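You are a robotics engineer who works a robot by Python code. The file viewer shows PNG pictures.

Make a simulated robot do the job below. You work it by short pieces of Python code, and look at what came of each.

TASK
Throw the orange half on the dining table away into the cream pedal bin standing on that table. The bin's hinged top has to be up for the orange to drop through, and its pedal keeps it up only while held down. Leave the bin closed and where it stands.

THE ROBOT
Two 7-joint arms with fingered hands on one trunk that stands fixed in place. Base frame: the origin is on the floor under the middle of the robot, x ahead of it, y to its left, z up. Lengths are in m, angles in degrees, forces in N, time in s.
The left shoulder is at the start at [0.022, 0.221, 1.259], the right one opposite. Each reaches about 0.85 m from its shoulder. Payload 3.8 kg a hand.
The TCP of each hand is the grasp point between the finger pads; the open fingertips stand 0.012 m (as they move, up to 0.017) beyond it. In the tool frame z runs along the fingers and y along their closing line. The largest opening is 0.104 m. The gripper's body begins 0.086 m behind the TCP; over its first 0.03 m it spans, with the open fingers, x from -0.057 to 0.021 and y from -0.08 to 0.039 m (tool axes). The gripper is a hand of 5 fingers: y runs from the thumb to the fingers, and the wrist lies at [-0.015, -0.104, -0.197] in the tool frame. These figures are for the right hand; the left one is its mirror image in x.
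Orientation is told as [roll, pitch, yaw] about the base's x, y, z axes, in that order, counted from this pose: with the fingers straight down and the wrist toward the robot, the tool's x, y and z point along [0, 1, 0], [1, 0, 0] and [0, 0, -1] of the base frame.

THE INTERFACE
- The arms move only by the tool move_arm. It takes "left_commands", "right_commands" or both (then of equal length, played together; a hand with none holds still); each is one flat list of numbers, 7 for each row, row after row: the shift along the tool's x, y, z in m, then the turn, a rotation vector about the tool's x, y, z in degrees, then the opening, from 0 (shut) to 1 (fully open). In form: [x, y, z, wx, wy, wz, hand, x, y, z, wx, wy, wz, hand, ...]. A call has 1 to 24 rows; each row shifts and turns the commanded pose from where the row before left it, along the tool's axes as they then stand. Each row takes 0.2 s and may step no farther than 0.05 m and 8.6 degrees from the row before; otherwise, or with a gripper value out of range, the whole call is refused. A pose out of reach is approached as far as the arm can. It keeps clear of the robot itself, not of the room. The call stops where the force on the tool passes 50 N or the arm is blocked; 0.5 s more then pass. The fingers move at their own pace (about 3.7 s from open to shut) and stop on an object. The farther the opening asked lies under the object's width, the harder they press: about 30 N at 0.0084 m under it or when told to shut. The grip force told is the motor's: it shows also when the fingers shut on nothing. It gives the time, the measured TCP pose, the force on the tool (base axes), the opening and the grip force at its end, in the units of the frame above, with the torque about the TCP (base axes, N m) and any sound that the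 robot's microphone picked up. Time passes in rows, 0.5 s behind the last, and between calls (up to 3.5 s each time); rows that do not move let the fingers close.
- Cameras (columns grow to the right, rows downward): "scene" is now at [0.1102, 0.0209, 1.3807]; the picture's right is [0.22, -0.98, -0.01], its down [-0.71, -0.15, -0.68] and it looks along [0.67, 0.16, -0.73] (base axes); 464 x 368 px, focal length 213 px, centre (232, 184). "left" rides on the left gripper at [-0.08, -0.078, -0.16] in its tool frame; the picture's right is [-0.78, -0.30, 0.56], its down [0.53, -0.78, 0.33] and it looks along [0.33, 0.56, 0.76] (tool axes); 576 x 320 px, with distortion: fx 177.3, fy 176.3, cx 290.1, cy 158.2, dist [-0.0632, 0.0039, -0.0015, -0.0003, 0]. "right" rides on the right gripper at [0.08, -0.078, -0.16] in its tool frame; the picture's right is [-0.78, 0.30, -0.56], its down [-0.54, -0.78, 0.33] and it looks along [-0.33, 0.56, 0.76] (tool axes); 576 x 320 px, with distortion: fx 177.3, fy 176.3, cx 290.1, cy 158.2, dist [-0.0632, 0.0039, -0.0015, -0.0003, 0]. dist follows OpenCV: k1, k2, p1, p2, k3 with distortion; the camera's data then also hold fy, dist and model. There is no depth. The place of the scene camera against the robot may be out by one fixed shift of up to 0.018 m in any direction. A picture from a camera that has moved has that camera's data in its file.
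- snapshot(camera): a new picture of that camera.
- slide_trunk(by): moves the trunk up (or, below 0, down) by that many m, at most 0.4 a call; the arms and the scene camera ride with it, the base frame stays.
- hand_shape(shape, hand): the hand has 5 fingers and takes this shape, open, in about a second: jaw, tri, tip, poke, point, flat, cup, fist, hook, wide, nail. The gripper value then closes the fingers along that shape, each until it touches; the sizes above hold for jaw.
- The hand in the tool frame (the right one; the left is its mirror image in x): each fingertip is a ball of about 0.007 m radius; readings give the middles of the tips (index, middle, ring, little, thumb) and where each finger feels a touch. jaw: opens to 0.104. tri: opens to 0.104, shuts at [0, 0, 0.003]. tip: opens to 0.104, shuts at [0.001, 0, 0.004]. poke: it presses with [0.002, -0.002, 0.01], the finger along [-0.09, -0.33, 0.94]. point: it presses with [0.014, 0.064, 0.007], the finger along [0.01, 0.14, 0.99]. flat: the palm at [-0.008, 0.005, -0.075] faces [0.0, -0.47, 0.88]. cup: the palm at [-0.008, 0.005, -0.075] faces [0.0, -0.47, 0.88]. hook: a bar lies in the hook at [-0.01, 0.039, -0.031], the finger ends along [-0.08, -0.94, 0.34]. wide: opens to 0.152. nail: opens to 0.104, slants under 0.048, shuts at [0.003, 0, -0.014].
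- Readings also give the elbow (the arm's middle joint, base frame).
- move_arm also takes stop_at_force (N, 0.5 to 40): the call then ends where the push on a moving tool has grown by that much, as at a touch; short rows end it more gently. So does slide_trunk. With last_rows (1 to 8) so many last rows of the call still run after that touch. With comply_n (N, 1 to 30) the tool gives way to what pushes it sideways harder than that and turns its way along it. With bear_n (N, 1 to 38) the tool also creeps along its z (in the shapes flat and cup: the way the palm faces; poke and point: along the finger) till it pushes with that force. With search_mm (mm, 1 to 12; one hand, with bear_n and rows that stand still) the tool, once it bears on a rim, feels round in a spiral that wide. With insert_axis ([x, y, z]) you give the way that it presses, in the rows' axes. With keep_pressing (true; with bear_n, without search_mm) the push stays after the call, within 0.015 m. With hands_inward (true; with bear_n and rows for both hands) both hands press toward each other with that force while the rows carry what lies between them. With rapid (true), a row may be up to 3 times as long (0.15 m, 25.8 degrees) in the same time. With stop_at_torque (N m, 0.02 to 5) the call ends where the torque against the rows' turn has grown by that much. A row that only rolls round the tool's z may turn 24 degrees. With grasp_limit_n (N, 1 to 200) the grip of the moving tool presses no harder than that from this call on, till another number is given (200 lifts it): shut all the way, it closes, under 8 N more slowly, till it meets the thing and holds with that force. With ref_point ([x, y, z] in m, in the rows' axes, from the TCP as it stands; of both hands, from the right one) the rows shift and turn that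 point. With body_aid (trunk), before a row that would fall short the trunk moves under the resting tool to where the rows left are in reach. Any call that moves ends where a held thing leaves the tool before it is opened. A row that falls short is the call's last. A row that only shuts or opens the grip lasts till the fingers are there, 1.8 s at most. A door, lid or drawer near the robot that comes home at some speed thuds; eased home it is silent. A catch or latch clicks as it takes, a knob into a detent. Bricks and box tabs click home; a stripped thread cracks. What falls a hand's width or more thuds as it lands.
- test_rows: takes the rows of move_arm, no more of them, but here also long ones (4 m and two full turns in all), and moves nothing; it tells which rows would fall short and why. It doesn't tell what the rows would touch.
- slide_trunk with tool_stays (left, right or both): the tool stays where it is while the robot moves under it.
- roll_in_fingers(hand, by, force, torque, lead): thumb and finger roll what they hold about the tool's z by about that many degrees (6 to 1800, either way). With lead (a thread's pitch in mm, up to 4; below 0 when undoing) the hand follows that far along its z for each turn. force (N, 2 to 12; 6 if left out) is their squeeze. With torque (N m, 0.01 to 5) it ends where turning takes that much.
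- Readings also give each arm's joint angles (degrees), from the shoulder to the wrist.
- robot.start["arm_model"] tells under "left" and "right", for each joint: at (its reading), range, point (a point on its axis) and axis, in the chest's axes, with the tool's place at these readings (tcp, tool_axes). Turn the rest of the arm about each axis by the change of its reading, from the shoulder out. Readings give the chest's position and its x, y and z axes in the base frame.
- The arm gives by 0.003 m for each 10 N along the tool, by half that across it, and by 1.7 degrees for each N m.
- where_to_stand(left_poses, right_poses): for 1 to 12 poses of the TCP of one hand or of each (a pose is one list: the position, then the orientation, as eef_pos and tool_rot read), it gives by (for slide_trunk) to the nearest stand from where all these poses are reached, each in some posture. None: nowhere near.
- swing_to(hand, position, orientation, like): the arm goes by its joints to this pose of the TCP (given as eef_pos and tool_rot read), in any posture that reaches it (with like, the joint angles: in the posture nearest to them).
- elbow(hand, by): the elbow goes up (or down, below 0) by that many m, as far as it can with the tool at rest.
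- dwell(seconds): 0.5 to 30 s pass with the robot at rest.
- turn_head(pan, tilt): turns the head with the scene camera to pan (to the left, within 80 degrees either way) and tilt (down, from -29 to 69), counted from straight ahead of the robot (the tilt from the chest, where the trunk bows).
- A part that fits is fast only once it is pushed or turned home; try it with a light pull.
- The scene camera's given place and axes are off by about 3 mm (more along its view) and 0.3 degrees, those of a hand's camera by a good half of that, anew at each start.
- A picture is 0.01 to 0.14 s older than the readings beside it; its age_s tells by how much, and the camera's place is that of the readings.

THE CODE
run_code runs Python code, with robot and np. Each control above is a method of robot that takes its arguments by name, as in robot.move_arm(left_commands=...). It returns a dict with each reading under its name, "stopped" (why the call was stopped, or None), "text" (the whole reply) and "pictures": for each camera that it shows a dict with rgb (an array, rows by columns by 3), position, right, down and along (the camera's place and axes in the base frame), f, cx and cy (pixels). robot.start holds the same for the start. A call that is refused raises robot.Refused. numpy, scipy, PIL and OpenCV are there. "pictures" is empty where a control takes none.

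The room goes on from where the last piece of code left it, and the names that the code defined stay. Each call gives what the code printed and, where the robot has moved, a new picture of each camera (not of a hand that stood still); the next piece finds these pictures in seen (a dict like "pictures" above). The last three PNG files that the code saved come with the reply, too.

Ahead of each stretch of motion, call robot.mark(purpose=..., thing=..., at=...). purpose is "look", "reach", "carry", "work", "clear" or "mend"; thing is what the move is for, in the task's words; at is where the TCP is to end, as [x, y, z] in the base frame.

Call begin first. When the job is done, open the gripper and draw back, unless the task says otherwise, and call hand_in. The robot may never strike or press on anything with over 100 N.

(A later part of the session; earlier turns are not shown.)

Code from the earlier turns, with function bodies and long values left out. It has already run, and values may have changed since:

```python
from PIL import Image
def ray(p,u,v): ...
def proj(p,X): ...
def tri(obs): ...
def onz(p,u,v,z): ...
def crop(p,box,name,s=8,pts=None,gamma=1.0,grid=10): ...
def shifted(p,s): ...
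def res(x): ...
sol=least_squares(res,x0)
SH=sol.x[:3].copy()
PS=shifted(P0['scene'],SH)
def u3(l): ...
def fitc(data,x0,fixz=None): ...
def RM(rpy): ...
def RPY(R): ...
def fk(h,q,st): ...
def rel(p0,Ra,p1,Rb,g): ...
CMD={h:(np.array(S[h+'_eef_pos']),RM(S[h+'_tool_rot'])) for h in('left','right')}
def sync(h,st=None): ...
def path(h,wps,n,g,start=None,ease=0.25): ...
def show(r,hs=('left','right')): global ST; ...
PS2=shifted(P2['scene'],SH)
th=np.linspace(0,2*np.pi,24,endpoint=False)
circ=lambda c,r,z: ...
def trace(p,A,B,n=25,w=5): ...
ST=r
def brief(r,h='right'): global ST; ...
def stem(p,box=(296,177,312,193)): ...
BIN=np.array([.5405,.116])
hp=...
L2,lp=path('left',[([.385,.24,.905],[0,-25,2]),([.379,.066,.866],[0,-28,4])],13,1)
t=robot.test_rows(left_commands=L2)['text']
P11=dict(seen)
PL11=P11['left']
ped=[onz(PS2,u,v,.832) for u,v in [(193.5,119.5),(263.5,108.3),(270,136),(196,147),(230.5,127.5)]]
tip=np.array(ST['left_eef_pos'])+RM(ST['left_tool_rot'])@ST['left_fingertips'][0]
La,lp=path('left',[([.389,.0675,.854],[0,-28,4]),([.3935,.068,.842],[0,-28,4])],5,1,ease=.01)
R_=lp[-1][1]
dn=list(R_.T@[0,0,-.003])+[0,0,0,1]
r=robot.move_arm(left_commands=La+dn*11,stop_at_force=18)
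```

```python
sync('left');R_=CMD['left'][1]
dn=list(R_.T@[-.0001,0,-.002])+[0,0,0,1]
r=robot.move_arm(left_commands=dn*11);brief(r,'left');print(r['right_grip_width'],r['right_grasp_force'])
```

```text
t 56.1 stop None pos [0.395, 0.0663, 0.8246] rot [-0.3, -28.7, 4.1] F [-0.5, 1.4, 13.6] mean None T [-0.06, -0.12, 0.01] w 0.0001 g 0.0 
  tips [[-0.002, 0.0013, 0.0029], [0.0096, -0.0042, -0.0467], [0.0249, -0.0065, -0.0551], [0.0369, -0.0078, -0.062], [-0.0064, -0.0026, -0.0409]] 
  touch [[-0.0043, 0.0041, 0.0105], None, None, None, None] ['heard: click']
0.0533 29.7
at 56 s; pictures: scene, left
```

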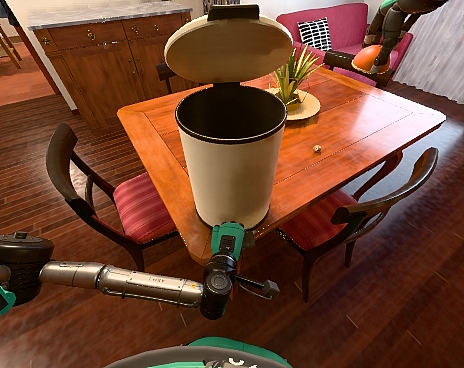

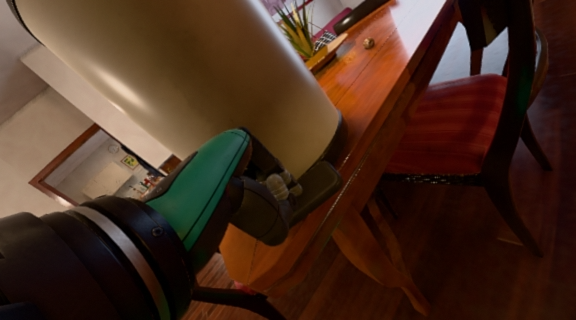

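```python
back=np.array([.953,.303,0]);HINGE=np.r_[BIN,1.148]+back*.128
def lidang(p,uv):
    a=np.radians(np.arange(0,110,.5));X=HINGE+.273*(np.outer(-np.cos(a),back)+np.outer(np.sin(a),[0,0,1]))
    d=np.linalg.norm(proj(p,X)-uv,axis=1);i=d.argmin();return np.degrees(a[i]),d[i],X[i]
print(lidang(shifted(seen['scene'],SH),[235,6]))
dn=list(R_.T@[0,0,-.0015])+[0,0,0,1]
r=robot.move_arm(left_commands=dn*6);brief(r,'left');print(r['right_grip_width'],r['right_grasp_force'])
PRa=robot.snapshot(camera='right')['pictures']['right'];Image.fromarray(PRa['rgb']).resize((1152,640),Image.BICUBIC).save('a.png')
```

```text
(np.float64(39.0), np.float64(2.107238434486902), array([0.46029471, 0.09049926, 1.31980447]))
t 58.0 stop None pos [0.3944, 0.0682, 0.8149] rot [-0.4, -28.4, 4.3] F [2.6, 0.9, 9.7] mean None T [-0.07, -0.08, 0.0] w 0.0001 g 0.1 
  tips [[-0.002, 0.0013, 0.0029], [0.0096, -0.0042, -0.0467], [0.0249, -0.0065, -0.0551], [0.0369, -0.0078, -0.062], [-0.0064, -0.0026, -0.0409]] 
  touch [[-0.0042, 0.0032, 0.0118], None, None, None, None] []
0.0526 29.9
at 58 s; pictures: scene, left, a.png
```

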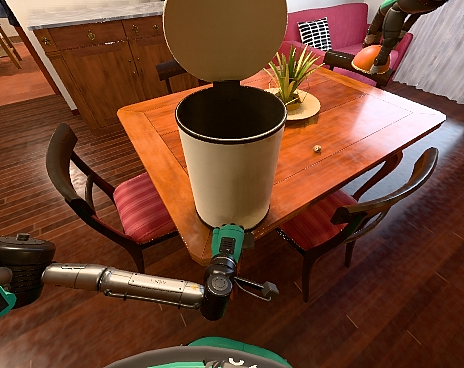

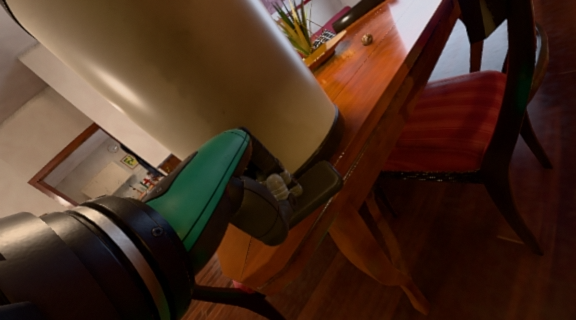

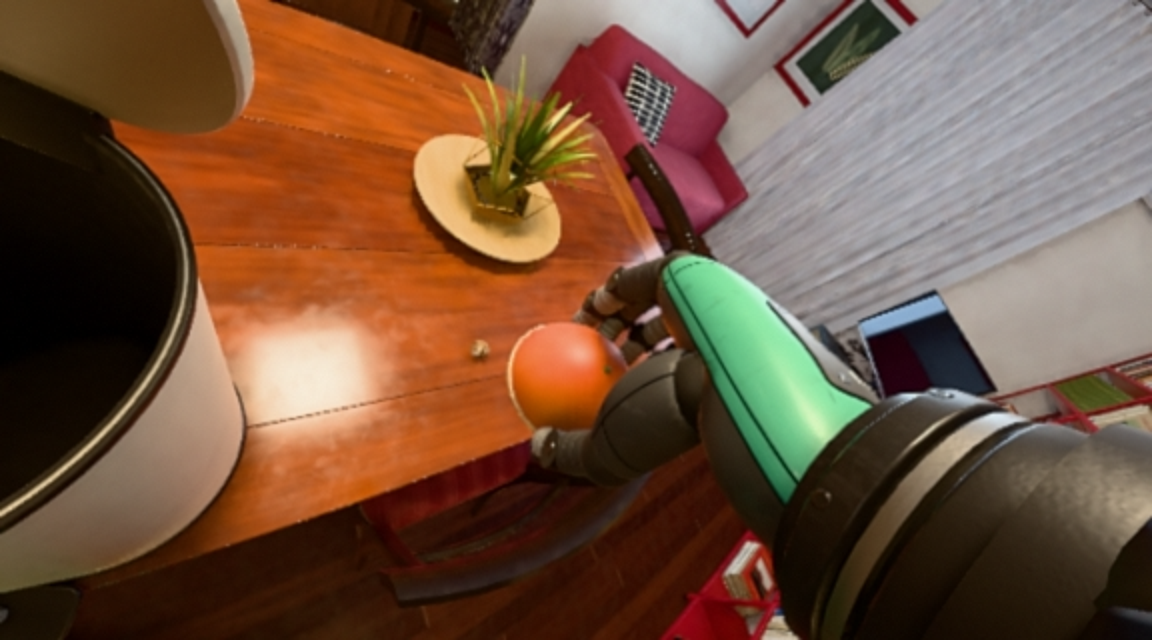

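```python
PSa=shifted(seen['scene'],SH);lat=np.array([-.303,.953,0])
def lidcirc(a,r=.126):
    a=np.radians(a);u=-np.cos(a)*back+np.sin(a)*np.array([0,0,1]);c=HINGE+.128*u
    return c+r*(np.outer(np.cos(th),u)+np.outer(np.sin(th),lat))
X=np.vstack([lidcirc(61),circ(BIN,.125,1.145)])
crop(PSa,(150,0,310,160),'a.png',6,pts=proj(PSa,X),gamma=.7)
Xr=X[(X-PRa['position'])@PRa['along']>.03]
crop(PRa,(0,0,200,300),'b.png',4,pts=proj(PRa,Xr),gamma=.7)
```

```text
at 58 s; pictures: a.png, b.png
```

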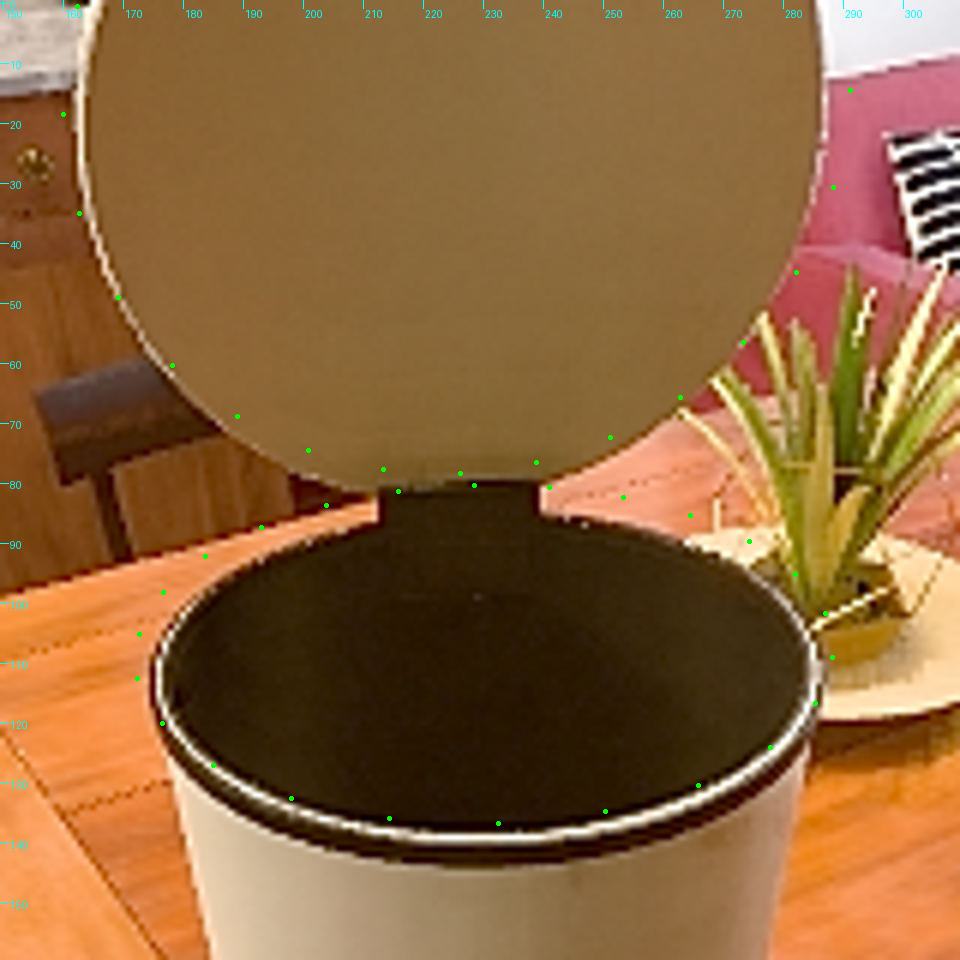

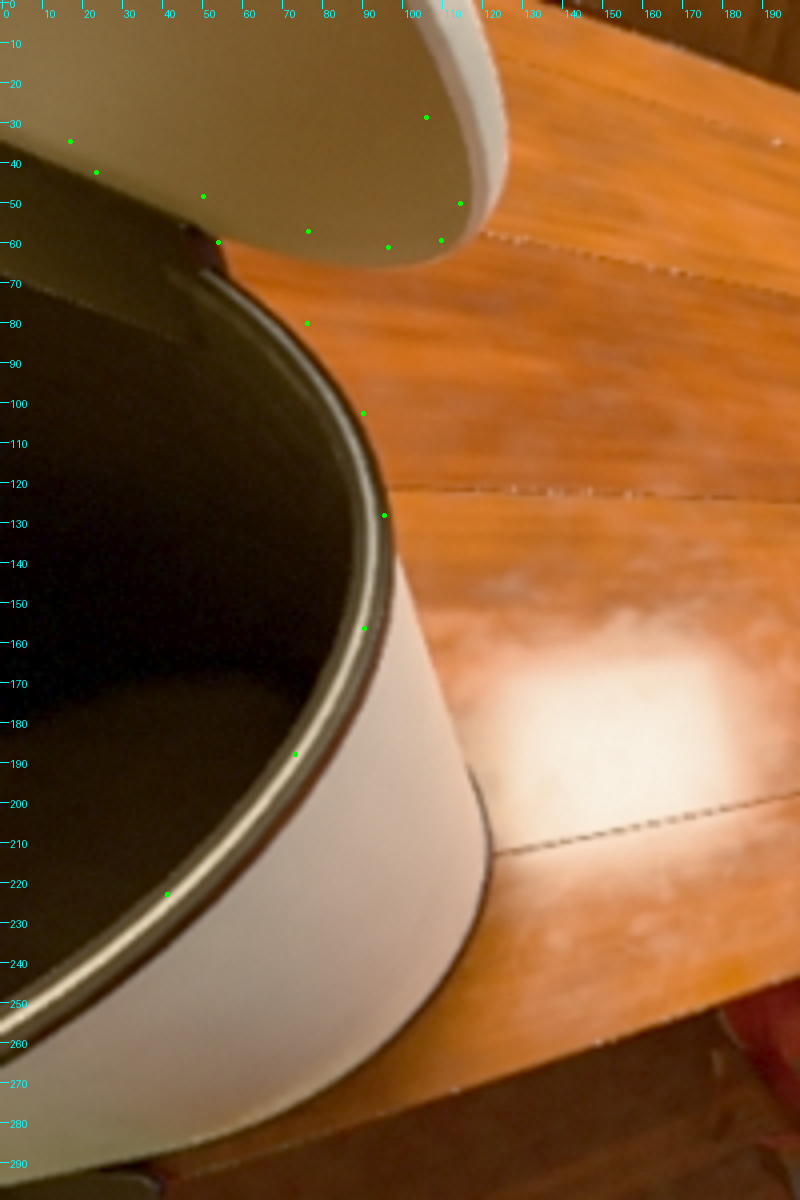

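```python
rimfit=fitc({'s':(PSa,[(175.5,112),(180,122),(192,131),(210,137),(232,139),(255,135.5),(274,127),(285,113),(281,102),(265,91.5),(247,87),(201,90),(183,99)]),'r':(PRa,[(51,67.5),(70,83),(86,106),(92.5,135),(88,163),(72,191),(42,224),(3,255)])},[.54,.116,1.14,.12]);print(rimfit)
def liddisc(a):
    pts_=np.vstack([lidcirc(a,r) for r in np.arange(0,.131,.013)]);ar=np.radians(a);u=-np.cos(ar)*back+np.sin(ar)*np.array([0,0,1])
    return np.vstack([pts_]+[HINGE+.275*u+s*lat for s in(-.035,0,.035)])
g_=np.linspace(0,1,6)
handpts=np.array([[-.058+.098*a,-.068+.142*b,-.129+.142*c] for a in g_ for b in g_ for c in g_])
def clear(p,R):
    H=p+handpts@R.T;cam=p+R@[.08,-.078,-.16];wr=p+R@[-.015,-.104,-.197];out=[]
    for O in(liddisc(62),np.stack([BIN[0]+.12*np.cos(np.arange(0,6.3,.05)),BIN[1]+.12*np.sin(np.arange(0,6.3,.05)),np.full(126,1.138)],1)):
        out+=[np.linalg.norm(H[:,None]-O,axis=2).min(),np.linalg.norm(cam-O,axis=1).min()-.03,np.linalg.norm(wr-O,axis=1).min()-.06]
    return np.round(out,3)
sync('right')
R5,rp=path('right',[([.55,-.07,1.21],[0,-16,20]),([.517,.055,1.195],[0,-18,33]),([.522,.112,1.115],[0,-14,35])],18,0)
for p,R in rp:print(p.round(3),clear(p,R))
print(robot.test_rows(right_commands=R5)['text'])
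```

```text
(array([0.5434, 0.1159, 1.1337, 0.1192]), array([ 0.002, -0.001, -0.002, -0.001, -0.001, -0.002, -0.002,  0.001,
       -0.   , -0.002, -0.003,  0.001,  0.003, -0.   , -0.   , -0.001,
       -0.   ,  0.001,  0.001,  0.002,  0.004]))
right max step 0.0266 3.29
[ 0.644 -0.162  1.215] [0.134 0.108 0.18  0.136 0.208 0.254]
[ 0.634 -0.155  1.214] [0.127 0.11  0.182 0.13  0.205 0.251]
[ 0.62  -0.145  1.213] [0.113 0.115 0.183 0.12  0.202 0.247]
[ 0.602 -0.13   1.211] [0.093 0.125 0.186 0.108 0.198 0.242]
[ 0.584 -0.113  1.21 ] [0.074 0.138 0.189 0.094 0.194 0.237]
[ 0.567 -0.095  1.21 ] [0.057 0.149 0.192 0.079 0.192 0.232]
[ 0.552 -0.074  1.21 ] [0.048 0.158 0.193 0.066 0.19  0.226]
[ 0.541 -0.051  1.211] [0.044 0.159 0.189 0.058 0.189 0.22 ]
[ 0.531 -0.026  1.212] [0.042 0.159 0.182 0.051 0.187 0.213]
[ 5.250e-01 -1.000e-03  1.211e+00] [0.038 0.159 0.172 0.045 0.184 0.205]
[0.52  0.024 1.207] [0.033 0.16  0.161 0.037 0.179 0.195]
[0.518 0.046 1.2  ] [0.028 0.162 0.151 0.029 0.17  0.181]
[0.517 0.066 1.187] [0.019 0.161 0.141 0.016 0.157 0.165]
[0.517 0.082 1.169] [0.021 0.162 0.133 0.005 0.14  0.145]
[0.519 0.094 1.149] [0.024 0.164 0.13  0.008 0.122 0.125]
[0.52  0.103 1.133] [0.026 0.166 0.129 0.013 0.106 0.108]
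[0.521 0.109 1.121] [0.028 0.168 0.129 0.013 0.095 0.097]
[0.522 0.112 1.115] [0.029 0.169 0.129 0.014 0.09  0.09 ]
every row is in reach
right fingertips at the last pose, as now bent (base frame): [[0.551, 0.14, 1.12], [0.559, 0.125, 1.12], [0.562, 0.107, 1.122], [0.572, 0.095, 1.134], [0.494, 0.094, 1.103]]
at 58 s; pictures: scene
```

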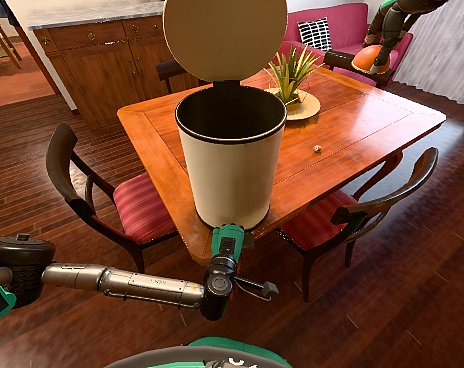

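```python
R5,rp=path('right',[([.548,-.065,1.21],[0,-17,20]),([.52,.08,1.195],[0,-19,33]),([.53,.118,1.112],[0,-15,35])],19,0)
C=np.array([clear(p,R) for p,R in rp]);print(C.min(0))
L5=(list(R_.T@[0,0,-.001])+[0,0,0,1])*4+[0,0,0,0,0,0,1]*15
t=robot.test_rows(right_commands=R5,left_commands=L5)['text'];print(t.splitlines()[0])
if t.startswith('every row') and C.min()>.01:
    robot.mark(purpose='carry',thing='orange half',at=[.53,.118,1.112])
    r=robot.move_arm(right_commands=R5,left_commands=L5);brief(r,'left');brief(r)
```

```text
right max step 0.0273 3.22
[0.015 0.108 0.123 0.015 0.083 0.083]
every row is in reach
t 63.0 stop None pos [0.3944, 0.0683, 0.8152] rot [-0.6, -28.9, 4.4] F [2.6, -3.1, 16.5] mean None T [-0.04, -0.18, -0.02] w 0.0001 g 0.0 
  tips [[-0.002, 0.0013, 0.0029], [0.0096, -0.0042, -0.0467], [0.0249, -0.0065, -0.0551], [0.0369, -0.0078, -0.062], [-0.0064, -0.0026, -0.0409]] 
  touch [[-0.0048, 0.0032, 0.0117], None, None, None, None] []
t 63.0 stop None pos [0.5316, 0.1186, 1.1121] rot [0.0, -15.3, 35.2] F [1.0, -0.3, -1.5] mean None T [-0.01, -0.02, -0.03] w 0.0526 g 29.8 
  tips [[0.0057, 0.038, 0.0038], [-0.0099, 0.0382, 0.0033], [-0.0266, 0.032, -0.0002], [-0.0425, 0.0357, -0.0124], [0.0005, -0.0345, 0.0027]] 
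  touch [[0.0055, 0.0351, 0.0054], [-0.0102, 0.0346, 0.0033], [-0.0251, 0.0261, 0.0023], None, [0.0002, -0.031, 0.0044]] []
at 63 s; pictures: scene, right
```

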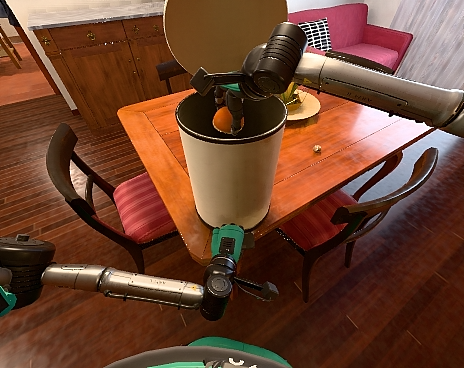

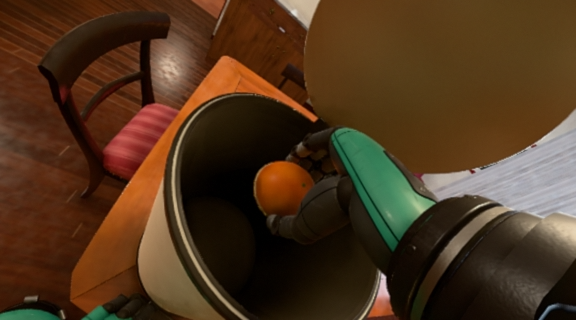

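```python
robot.mark(purpose='clear',thing='orange half',at=[.53,.118,1.112])
r=robot.move_arm(right_commands=[0,0,0,0,0,0,.8]);brief(r)
p=robot.snapshot(camera='right')['pictures']['right'];crop(p,(130,80,400,320),'a.png',4,gamma=.55)
```

```text
t 64.5 stop None pos [0.5319, 0.1184, 1.1117] rot [0.0, -15.3, 35.2] F [0.1, 0.2, -0.4] mean [-0.15, -0.01, -0.45] T [-0.03, 0.02, -0.01] w 0.0842 g 0.1 
  tips [[0.0062, 0.0491, 0.0048], [-0.0117, 0.0494, 0.0041], [-0.0274, 0.0493, 0.0003], [-0.0437, 0.0489, -0.0146], [0.0, -0.0501, 0.0025]] 
  touch None ['heard: thud']
at 65 s; pictures: scene, right, a.png
```

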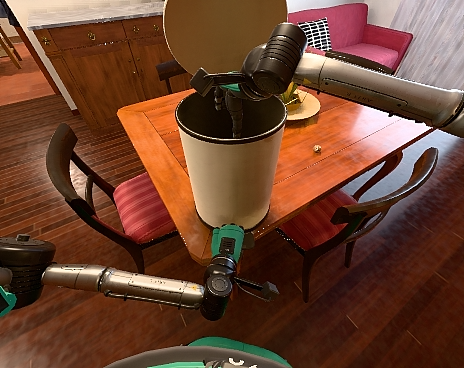

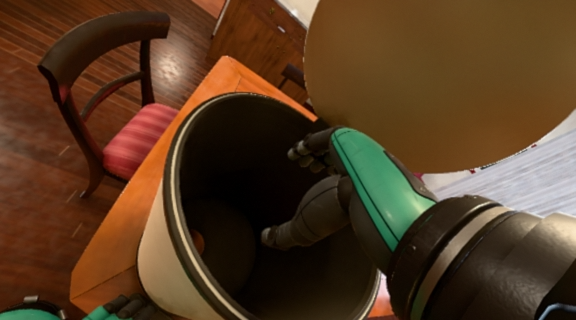

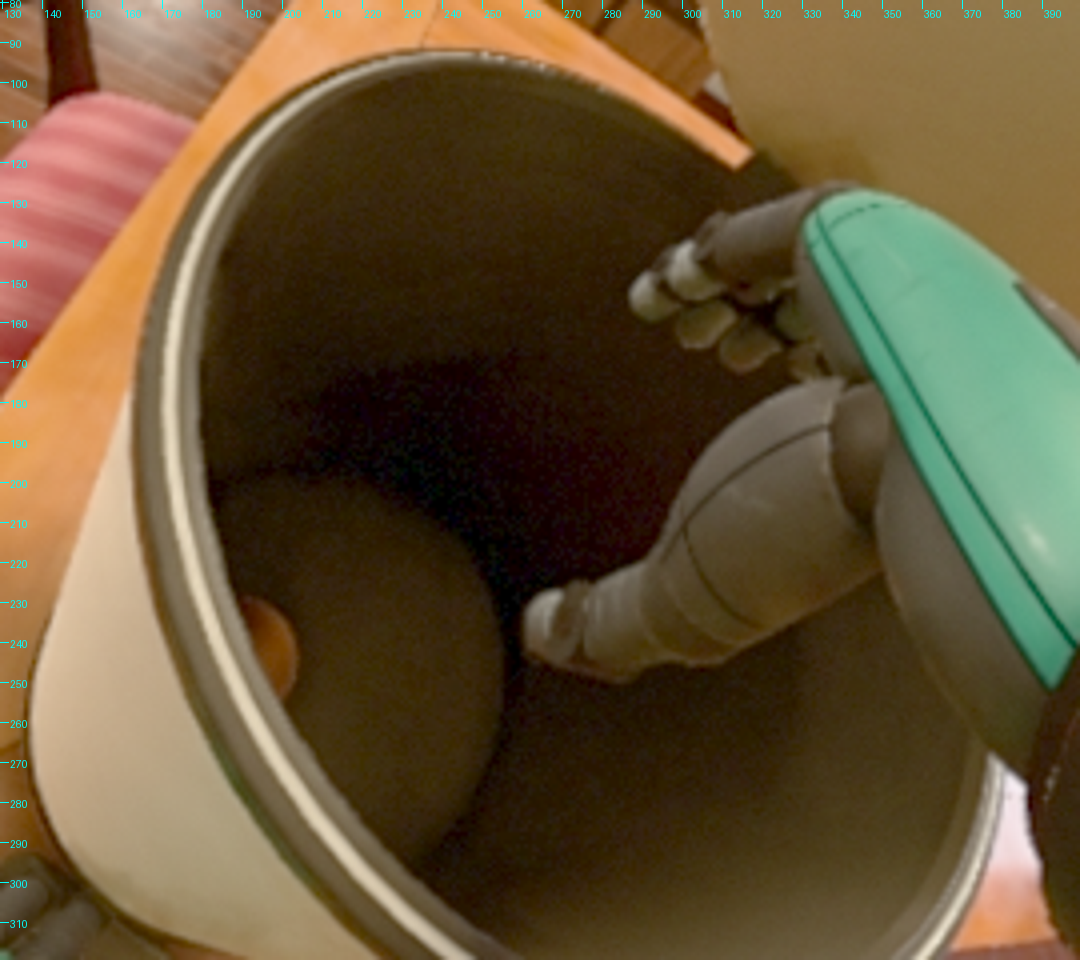

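```python
sync('right')
R6,rp=path('right',[([.516,.085,1.197],[0,-19,33]),([.51,-.05,1.222],[0,-17,22]),([.51,-.21,1.22],[0,-14,8])],16,[.8]*7+[1]*9)
C=np.array([clear(p,R) for p,R in rp]);print(C.min(0))
t=robot.test_rows(right_commands=R6)['text'];print(t.splitlines()[0])
if t.startswith('every row') and C.min()>.01:
    robot.mark(purpose='clear',thing='cream pedal bin',at=[.51,-.21,1.22])
    r=robot.move_arm(right_commands=R6);brief(r)
    if r['stopped'] is None and r['right_eef_pos'][1]<-.2:
        robot.mark(purpose='work',thing='pedal of the cream pedal bin',at=[.394,.068,.845])
        rows=[]
        for d in [.002]+[.003]*5+[.0025,.002,.002,.0015,.0015]+[.001]*5+[.0008]*8:rows+=list(R_.T@[0,0,d])+[0,0,0,1]
        r=robot.move_arm(left_commands=rows);brief(r,'left')
```

```text
right max step 0.0331 2.66
[0.015 0.155 0.123 0.016 0.09  0.09 ]
every row is in reach
t 68.8 stop None pos [0.5085, -0.2109, 1.22] rot [-0.1, -13.5, 7.8] F [0.6, -1.0, -0.2] mean None T [0.01, 0.04, 0.01] w 0.0965 g 0.1 
  tips [[0.0058, 0.0586, 0.0036], [-0.0107, 0.0589, 0.0037], [-0.0272, 0.06, -0.0003], [-0.043, 0.0569, -0.0191], [0.0, -0.0602, 0.0019]] 
  touch None []
t 73.8 stop None pos [0.3937, 0.0673, 0.8428] rot [-0.1, -27.7, 3.9] F [0.0, -0.4, -0.9] mean None T [-0.03, 0.03, -0.01] w 0.0001 g 0.1 
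  tips [[-0.0022, 0.0007, 0.0025], [0.0096, -0.0042, -0.0467], [0.0249, -0.0065, -0.0551], [0.0369, -0.0078, -0.062], [-0.0064, -0.0026, -0.0409]] 
  touch [[-0.0017, -0.0016, 0.0093], None, None, None, None] ['heard: thud']
at 74 s; pictures: scene, right, left
```

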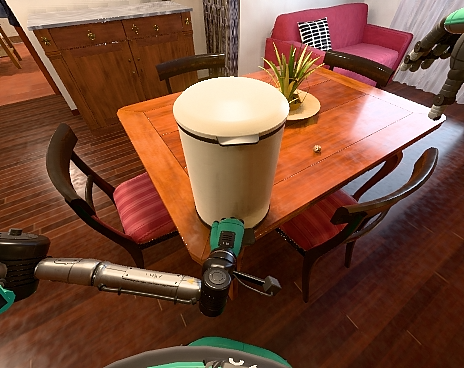

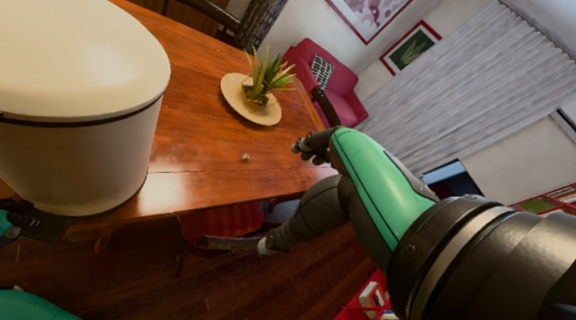

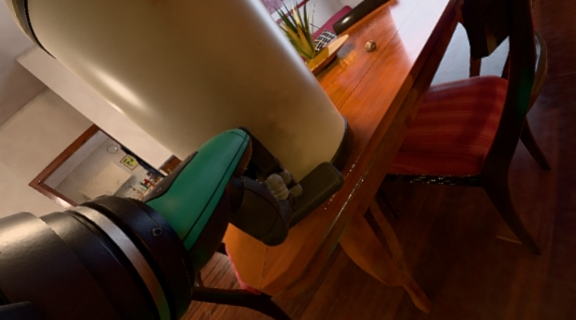

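```python
sync('left')
L7,lp=path('left',[([.37,.095,.872],[0,-27,3]),([.35,.27,.90],[0,-22,0])],10,1)
print([round(float((np.linalg.norm((p+hp@R.T)[:,:2]-BIN,axis=1)-.126).min()),3) for p,R in lp])
t=robot.test_rows(left_commands=L7)['text'];print(t.splitlines()[0])
if t.startswith('every row'):
    robot.mark(purpose='clear',thing='pedal of the cream pedal bin',at=[.35,.27,.90])
    r=robot.move_arm(left_commands=L7);brief(r,'left')
    if r['stopped'] is None:
        r=robot.hand_shape(shape='jaw',hand='left');show(r)
p=shifted(robot.snapshot(camera='scene')['pictures']['scene'],SH)
X=np.vstack([circ([.5388,.1139],.1254,1.1486),circ([.5413,.1181],.1267,.7979),sol.x[3:].reshape(-1,3)[:7]])
crop(p,(150,50,340,275),'a.png',5,pts=proj(p,X),gamma=.8)
crop(PS,(150,50,340,275),'b.png',5,pts=proj(PS,X),gamma=.8)
```

```text
left max step 0.0304 0.9
[0.01, 0.019, 0.03, 0.036, 0.041, 0.048, 0.057, 0.069, 0.081, 0.087]
every row is in reach
t 78.4 stop None pos [0.3486, 0.2708, 0.899] rot [-0.2, -22.1, 0.2] F [-0.3, 0.1, -0.1] mean None T [-0.01, 0.02, 0.01] w 0.0001 g 0.0 
  tips [[-0.0022, 0.0005, 0.0035], [0.0096, -0.0042, -0.0467], [0.0249, -0.0065, -0.0551], [0.0369, -0.0078, -0.062], [-0.0064, -0.0026, -0.0409]] 
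  touch None []
stopped: None
time: 79.3
left_eef_pos: [0.3488, 0.2702, 0.8992]
left_tool_rot: [-0.2, -22.1, 0.2]
left_ft_force: [0.5, -1.1, 0.9]
left_ft_torque: [-0.02, -0.02, -0.04]
left_grip_width: 0.0937
left_grasp_force: 0.1
left_shape: jaw
left_fingertips: [[-0.0048, 0.0537, 0.0043], [0.0106, 0.0525, 0.0038], [0.0278, 0.0552, 0.0015], [0.0432, 0.0476, -0.014], [-0.0013, -0.0548, 0.0033]]
left_joint angles: [35.1, 91.6, -85.8, 140.8, -29.0, -53.0, 108.8]
left_elbow: [0.0355, 0.5138, 1.2307]
right_eef_pos: [0.51, -0.2091, 1.2198]
right_tool_rot: [-0.2, -13.4, 7.9]
right_ft_force: [0.4, -0.7, -0.2]
right_ft_torque: [-0.02, -0.01, 0.0]
right_grip_width: 0.0965
right_grasp_force: 0.0
right_shape: jaw
right_fingertips: [[0.0058, 0.0586, 0.0036], [-0.0107, 0.0589, 0.0037], [-0.0272, 0.06, -0.0003], [-0.043, 0.0569, -0.0191], [0.0, -0.0602, 0.0019]]
right_joint angles: [94.8, 66.1, -67.8, 118.8, -113.3, 74.6, -134.5]
right_elbow: [0.1681, -0.4782, 1.2642]
trunk travel left (down, up): [-0.322, 0.134]
chest position: [-0.0151, -0.0005, 1.2517]
chest axes: [[0.9988, 0.0, -0.0488], [0.0, 1.0, 0.0], [0.0488, 0.0, 0.9988]]
head pan, tilt: [12.7, 44.4]
at 79 s; pictures: scene, left, a.png, b.png
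```

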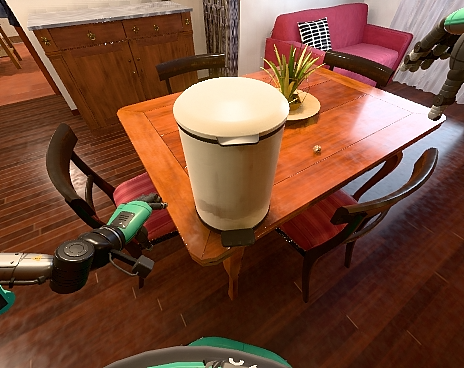

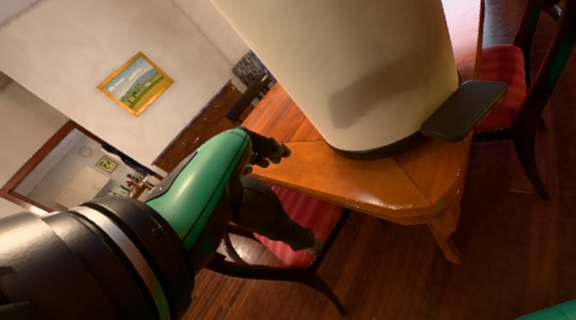

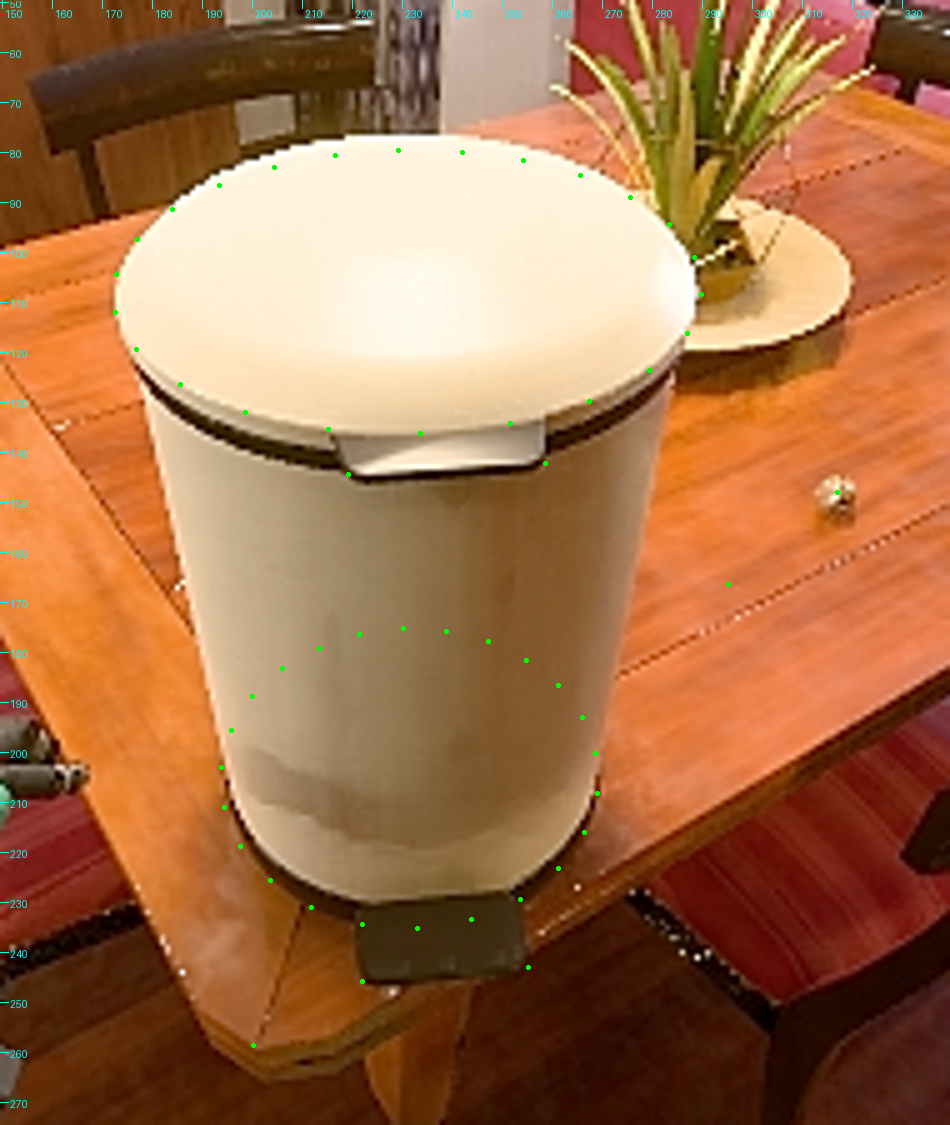

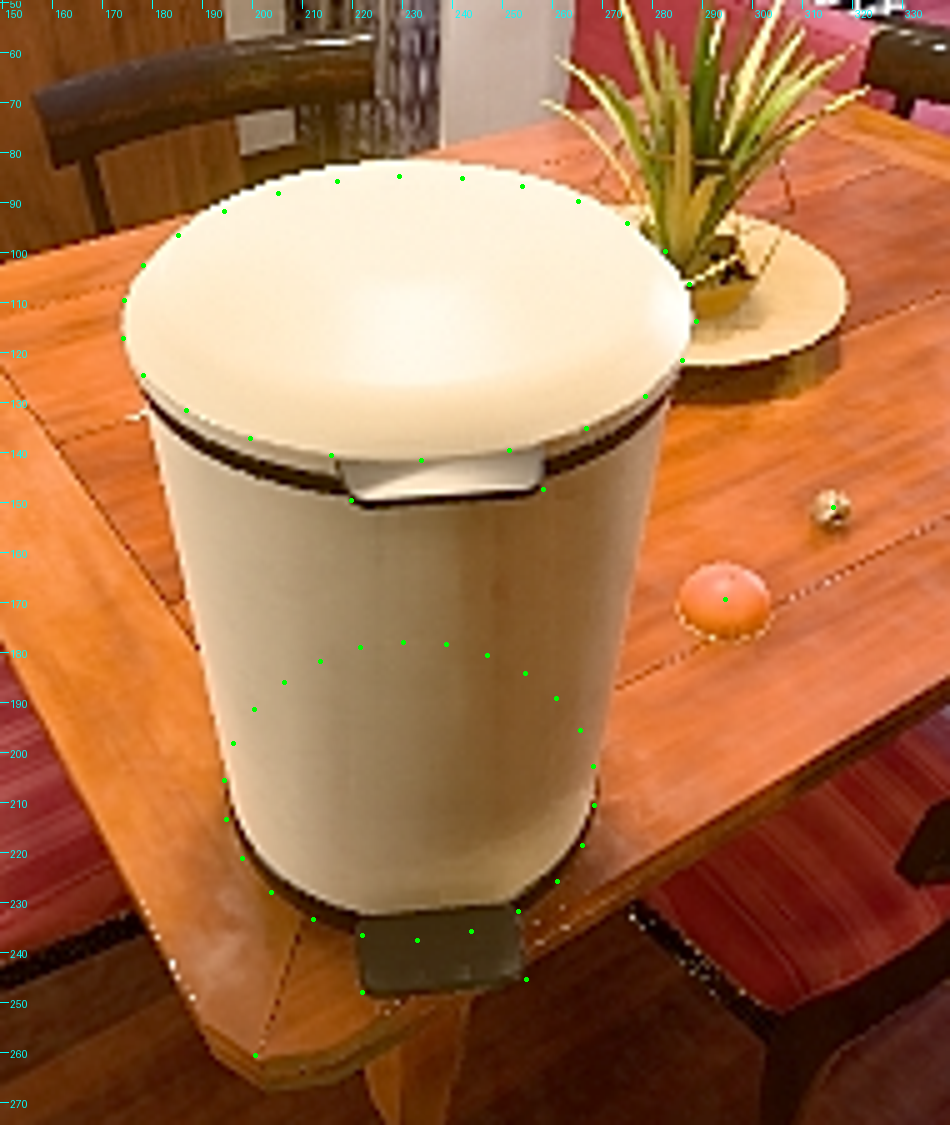

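Request:
hand_in()

```text
Handed in.
```

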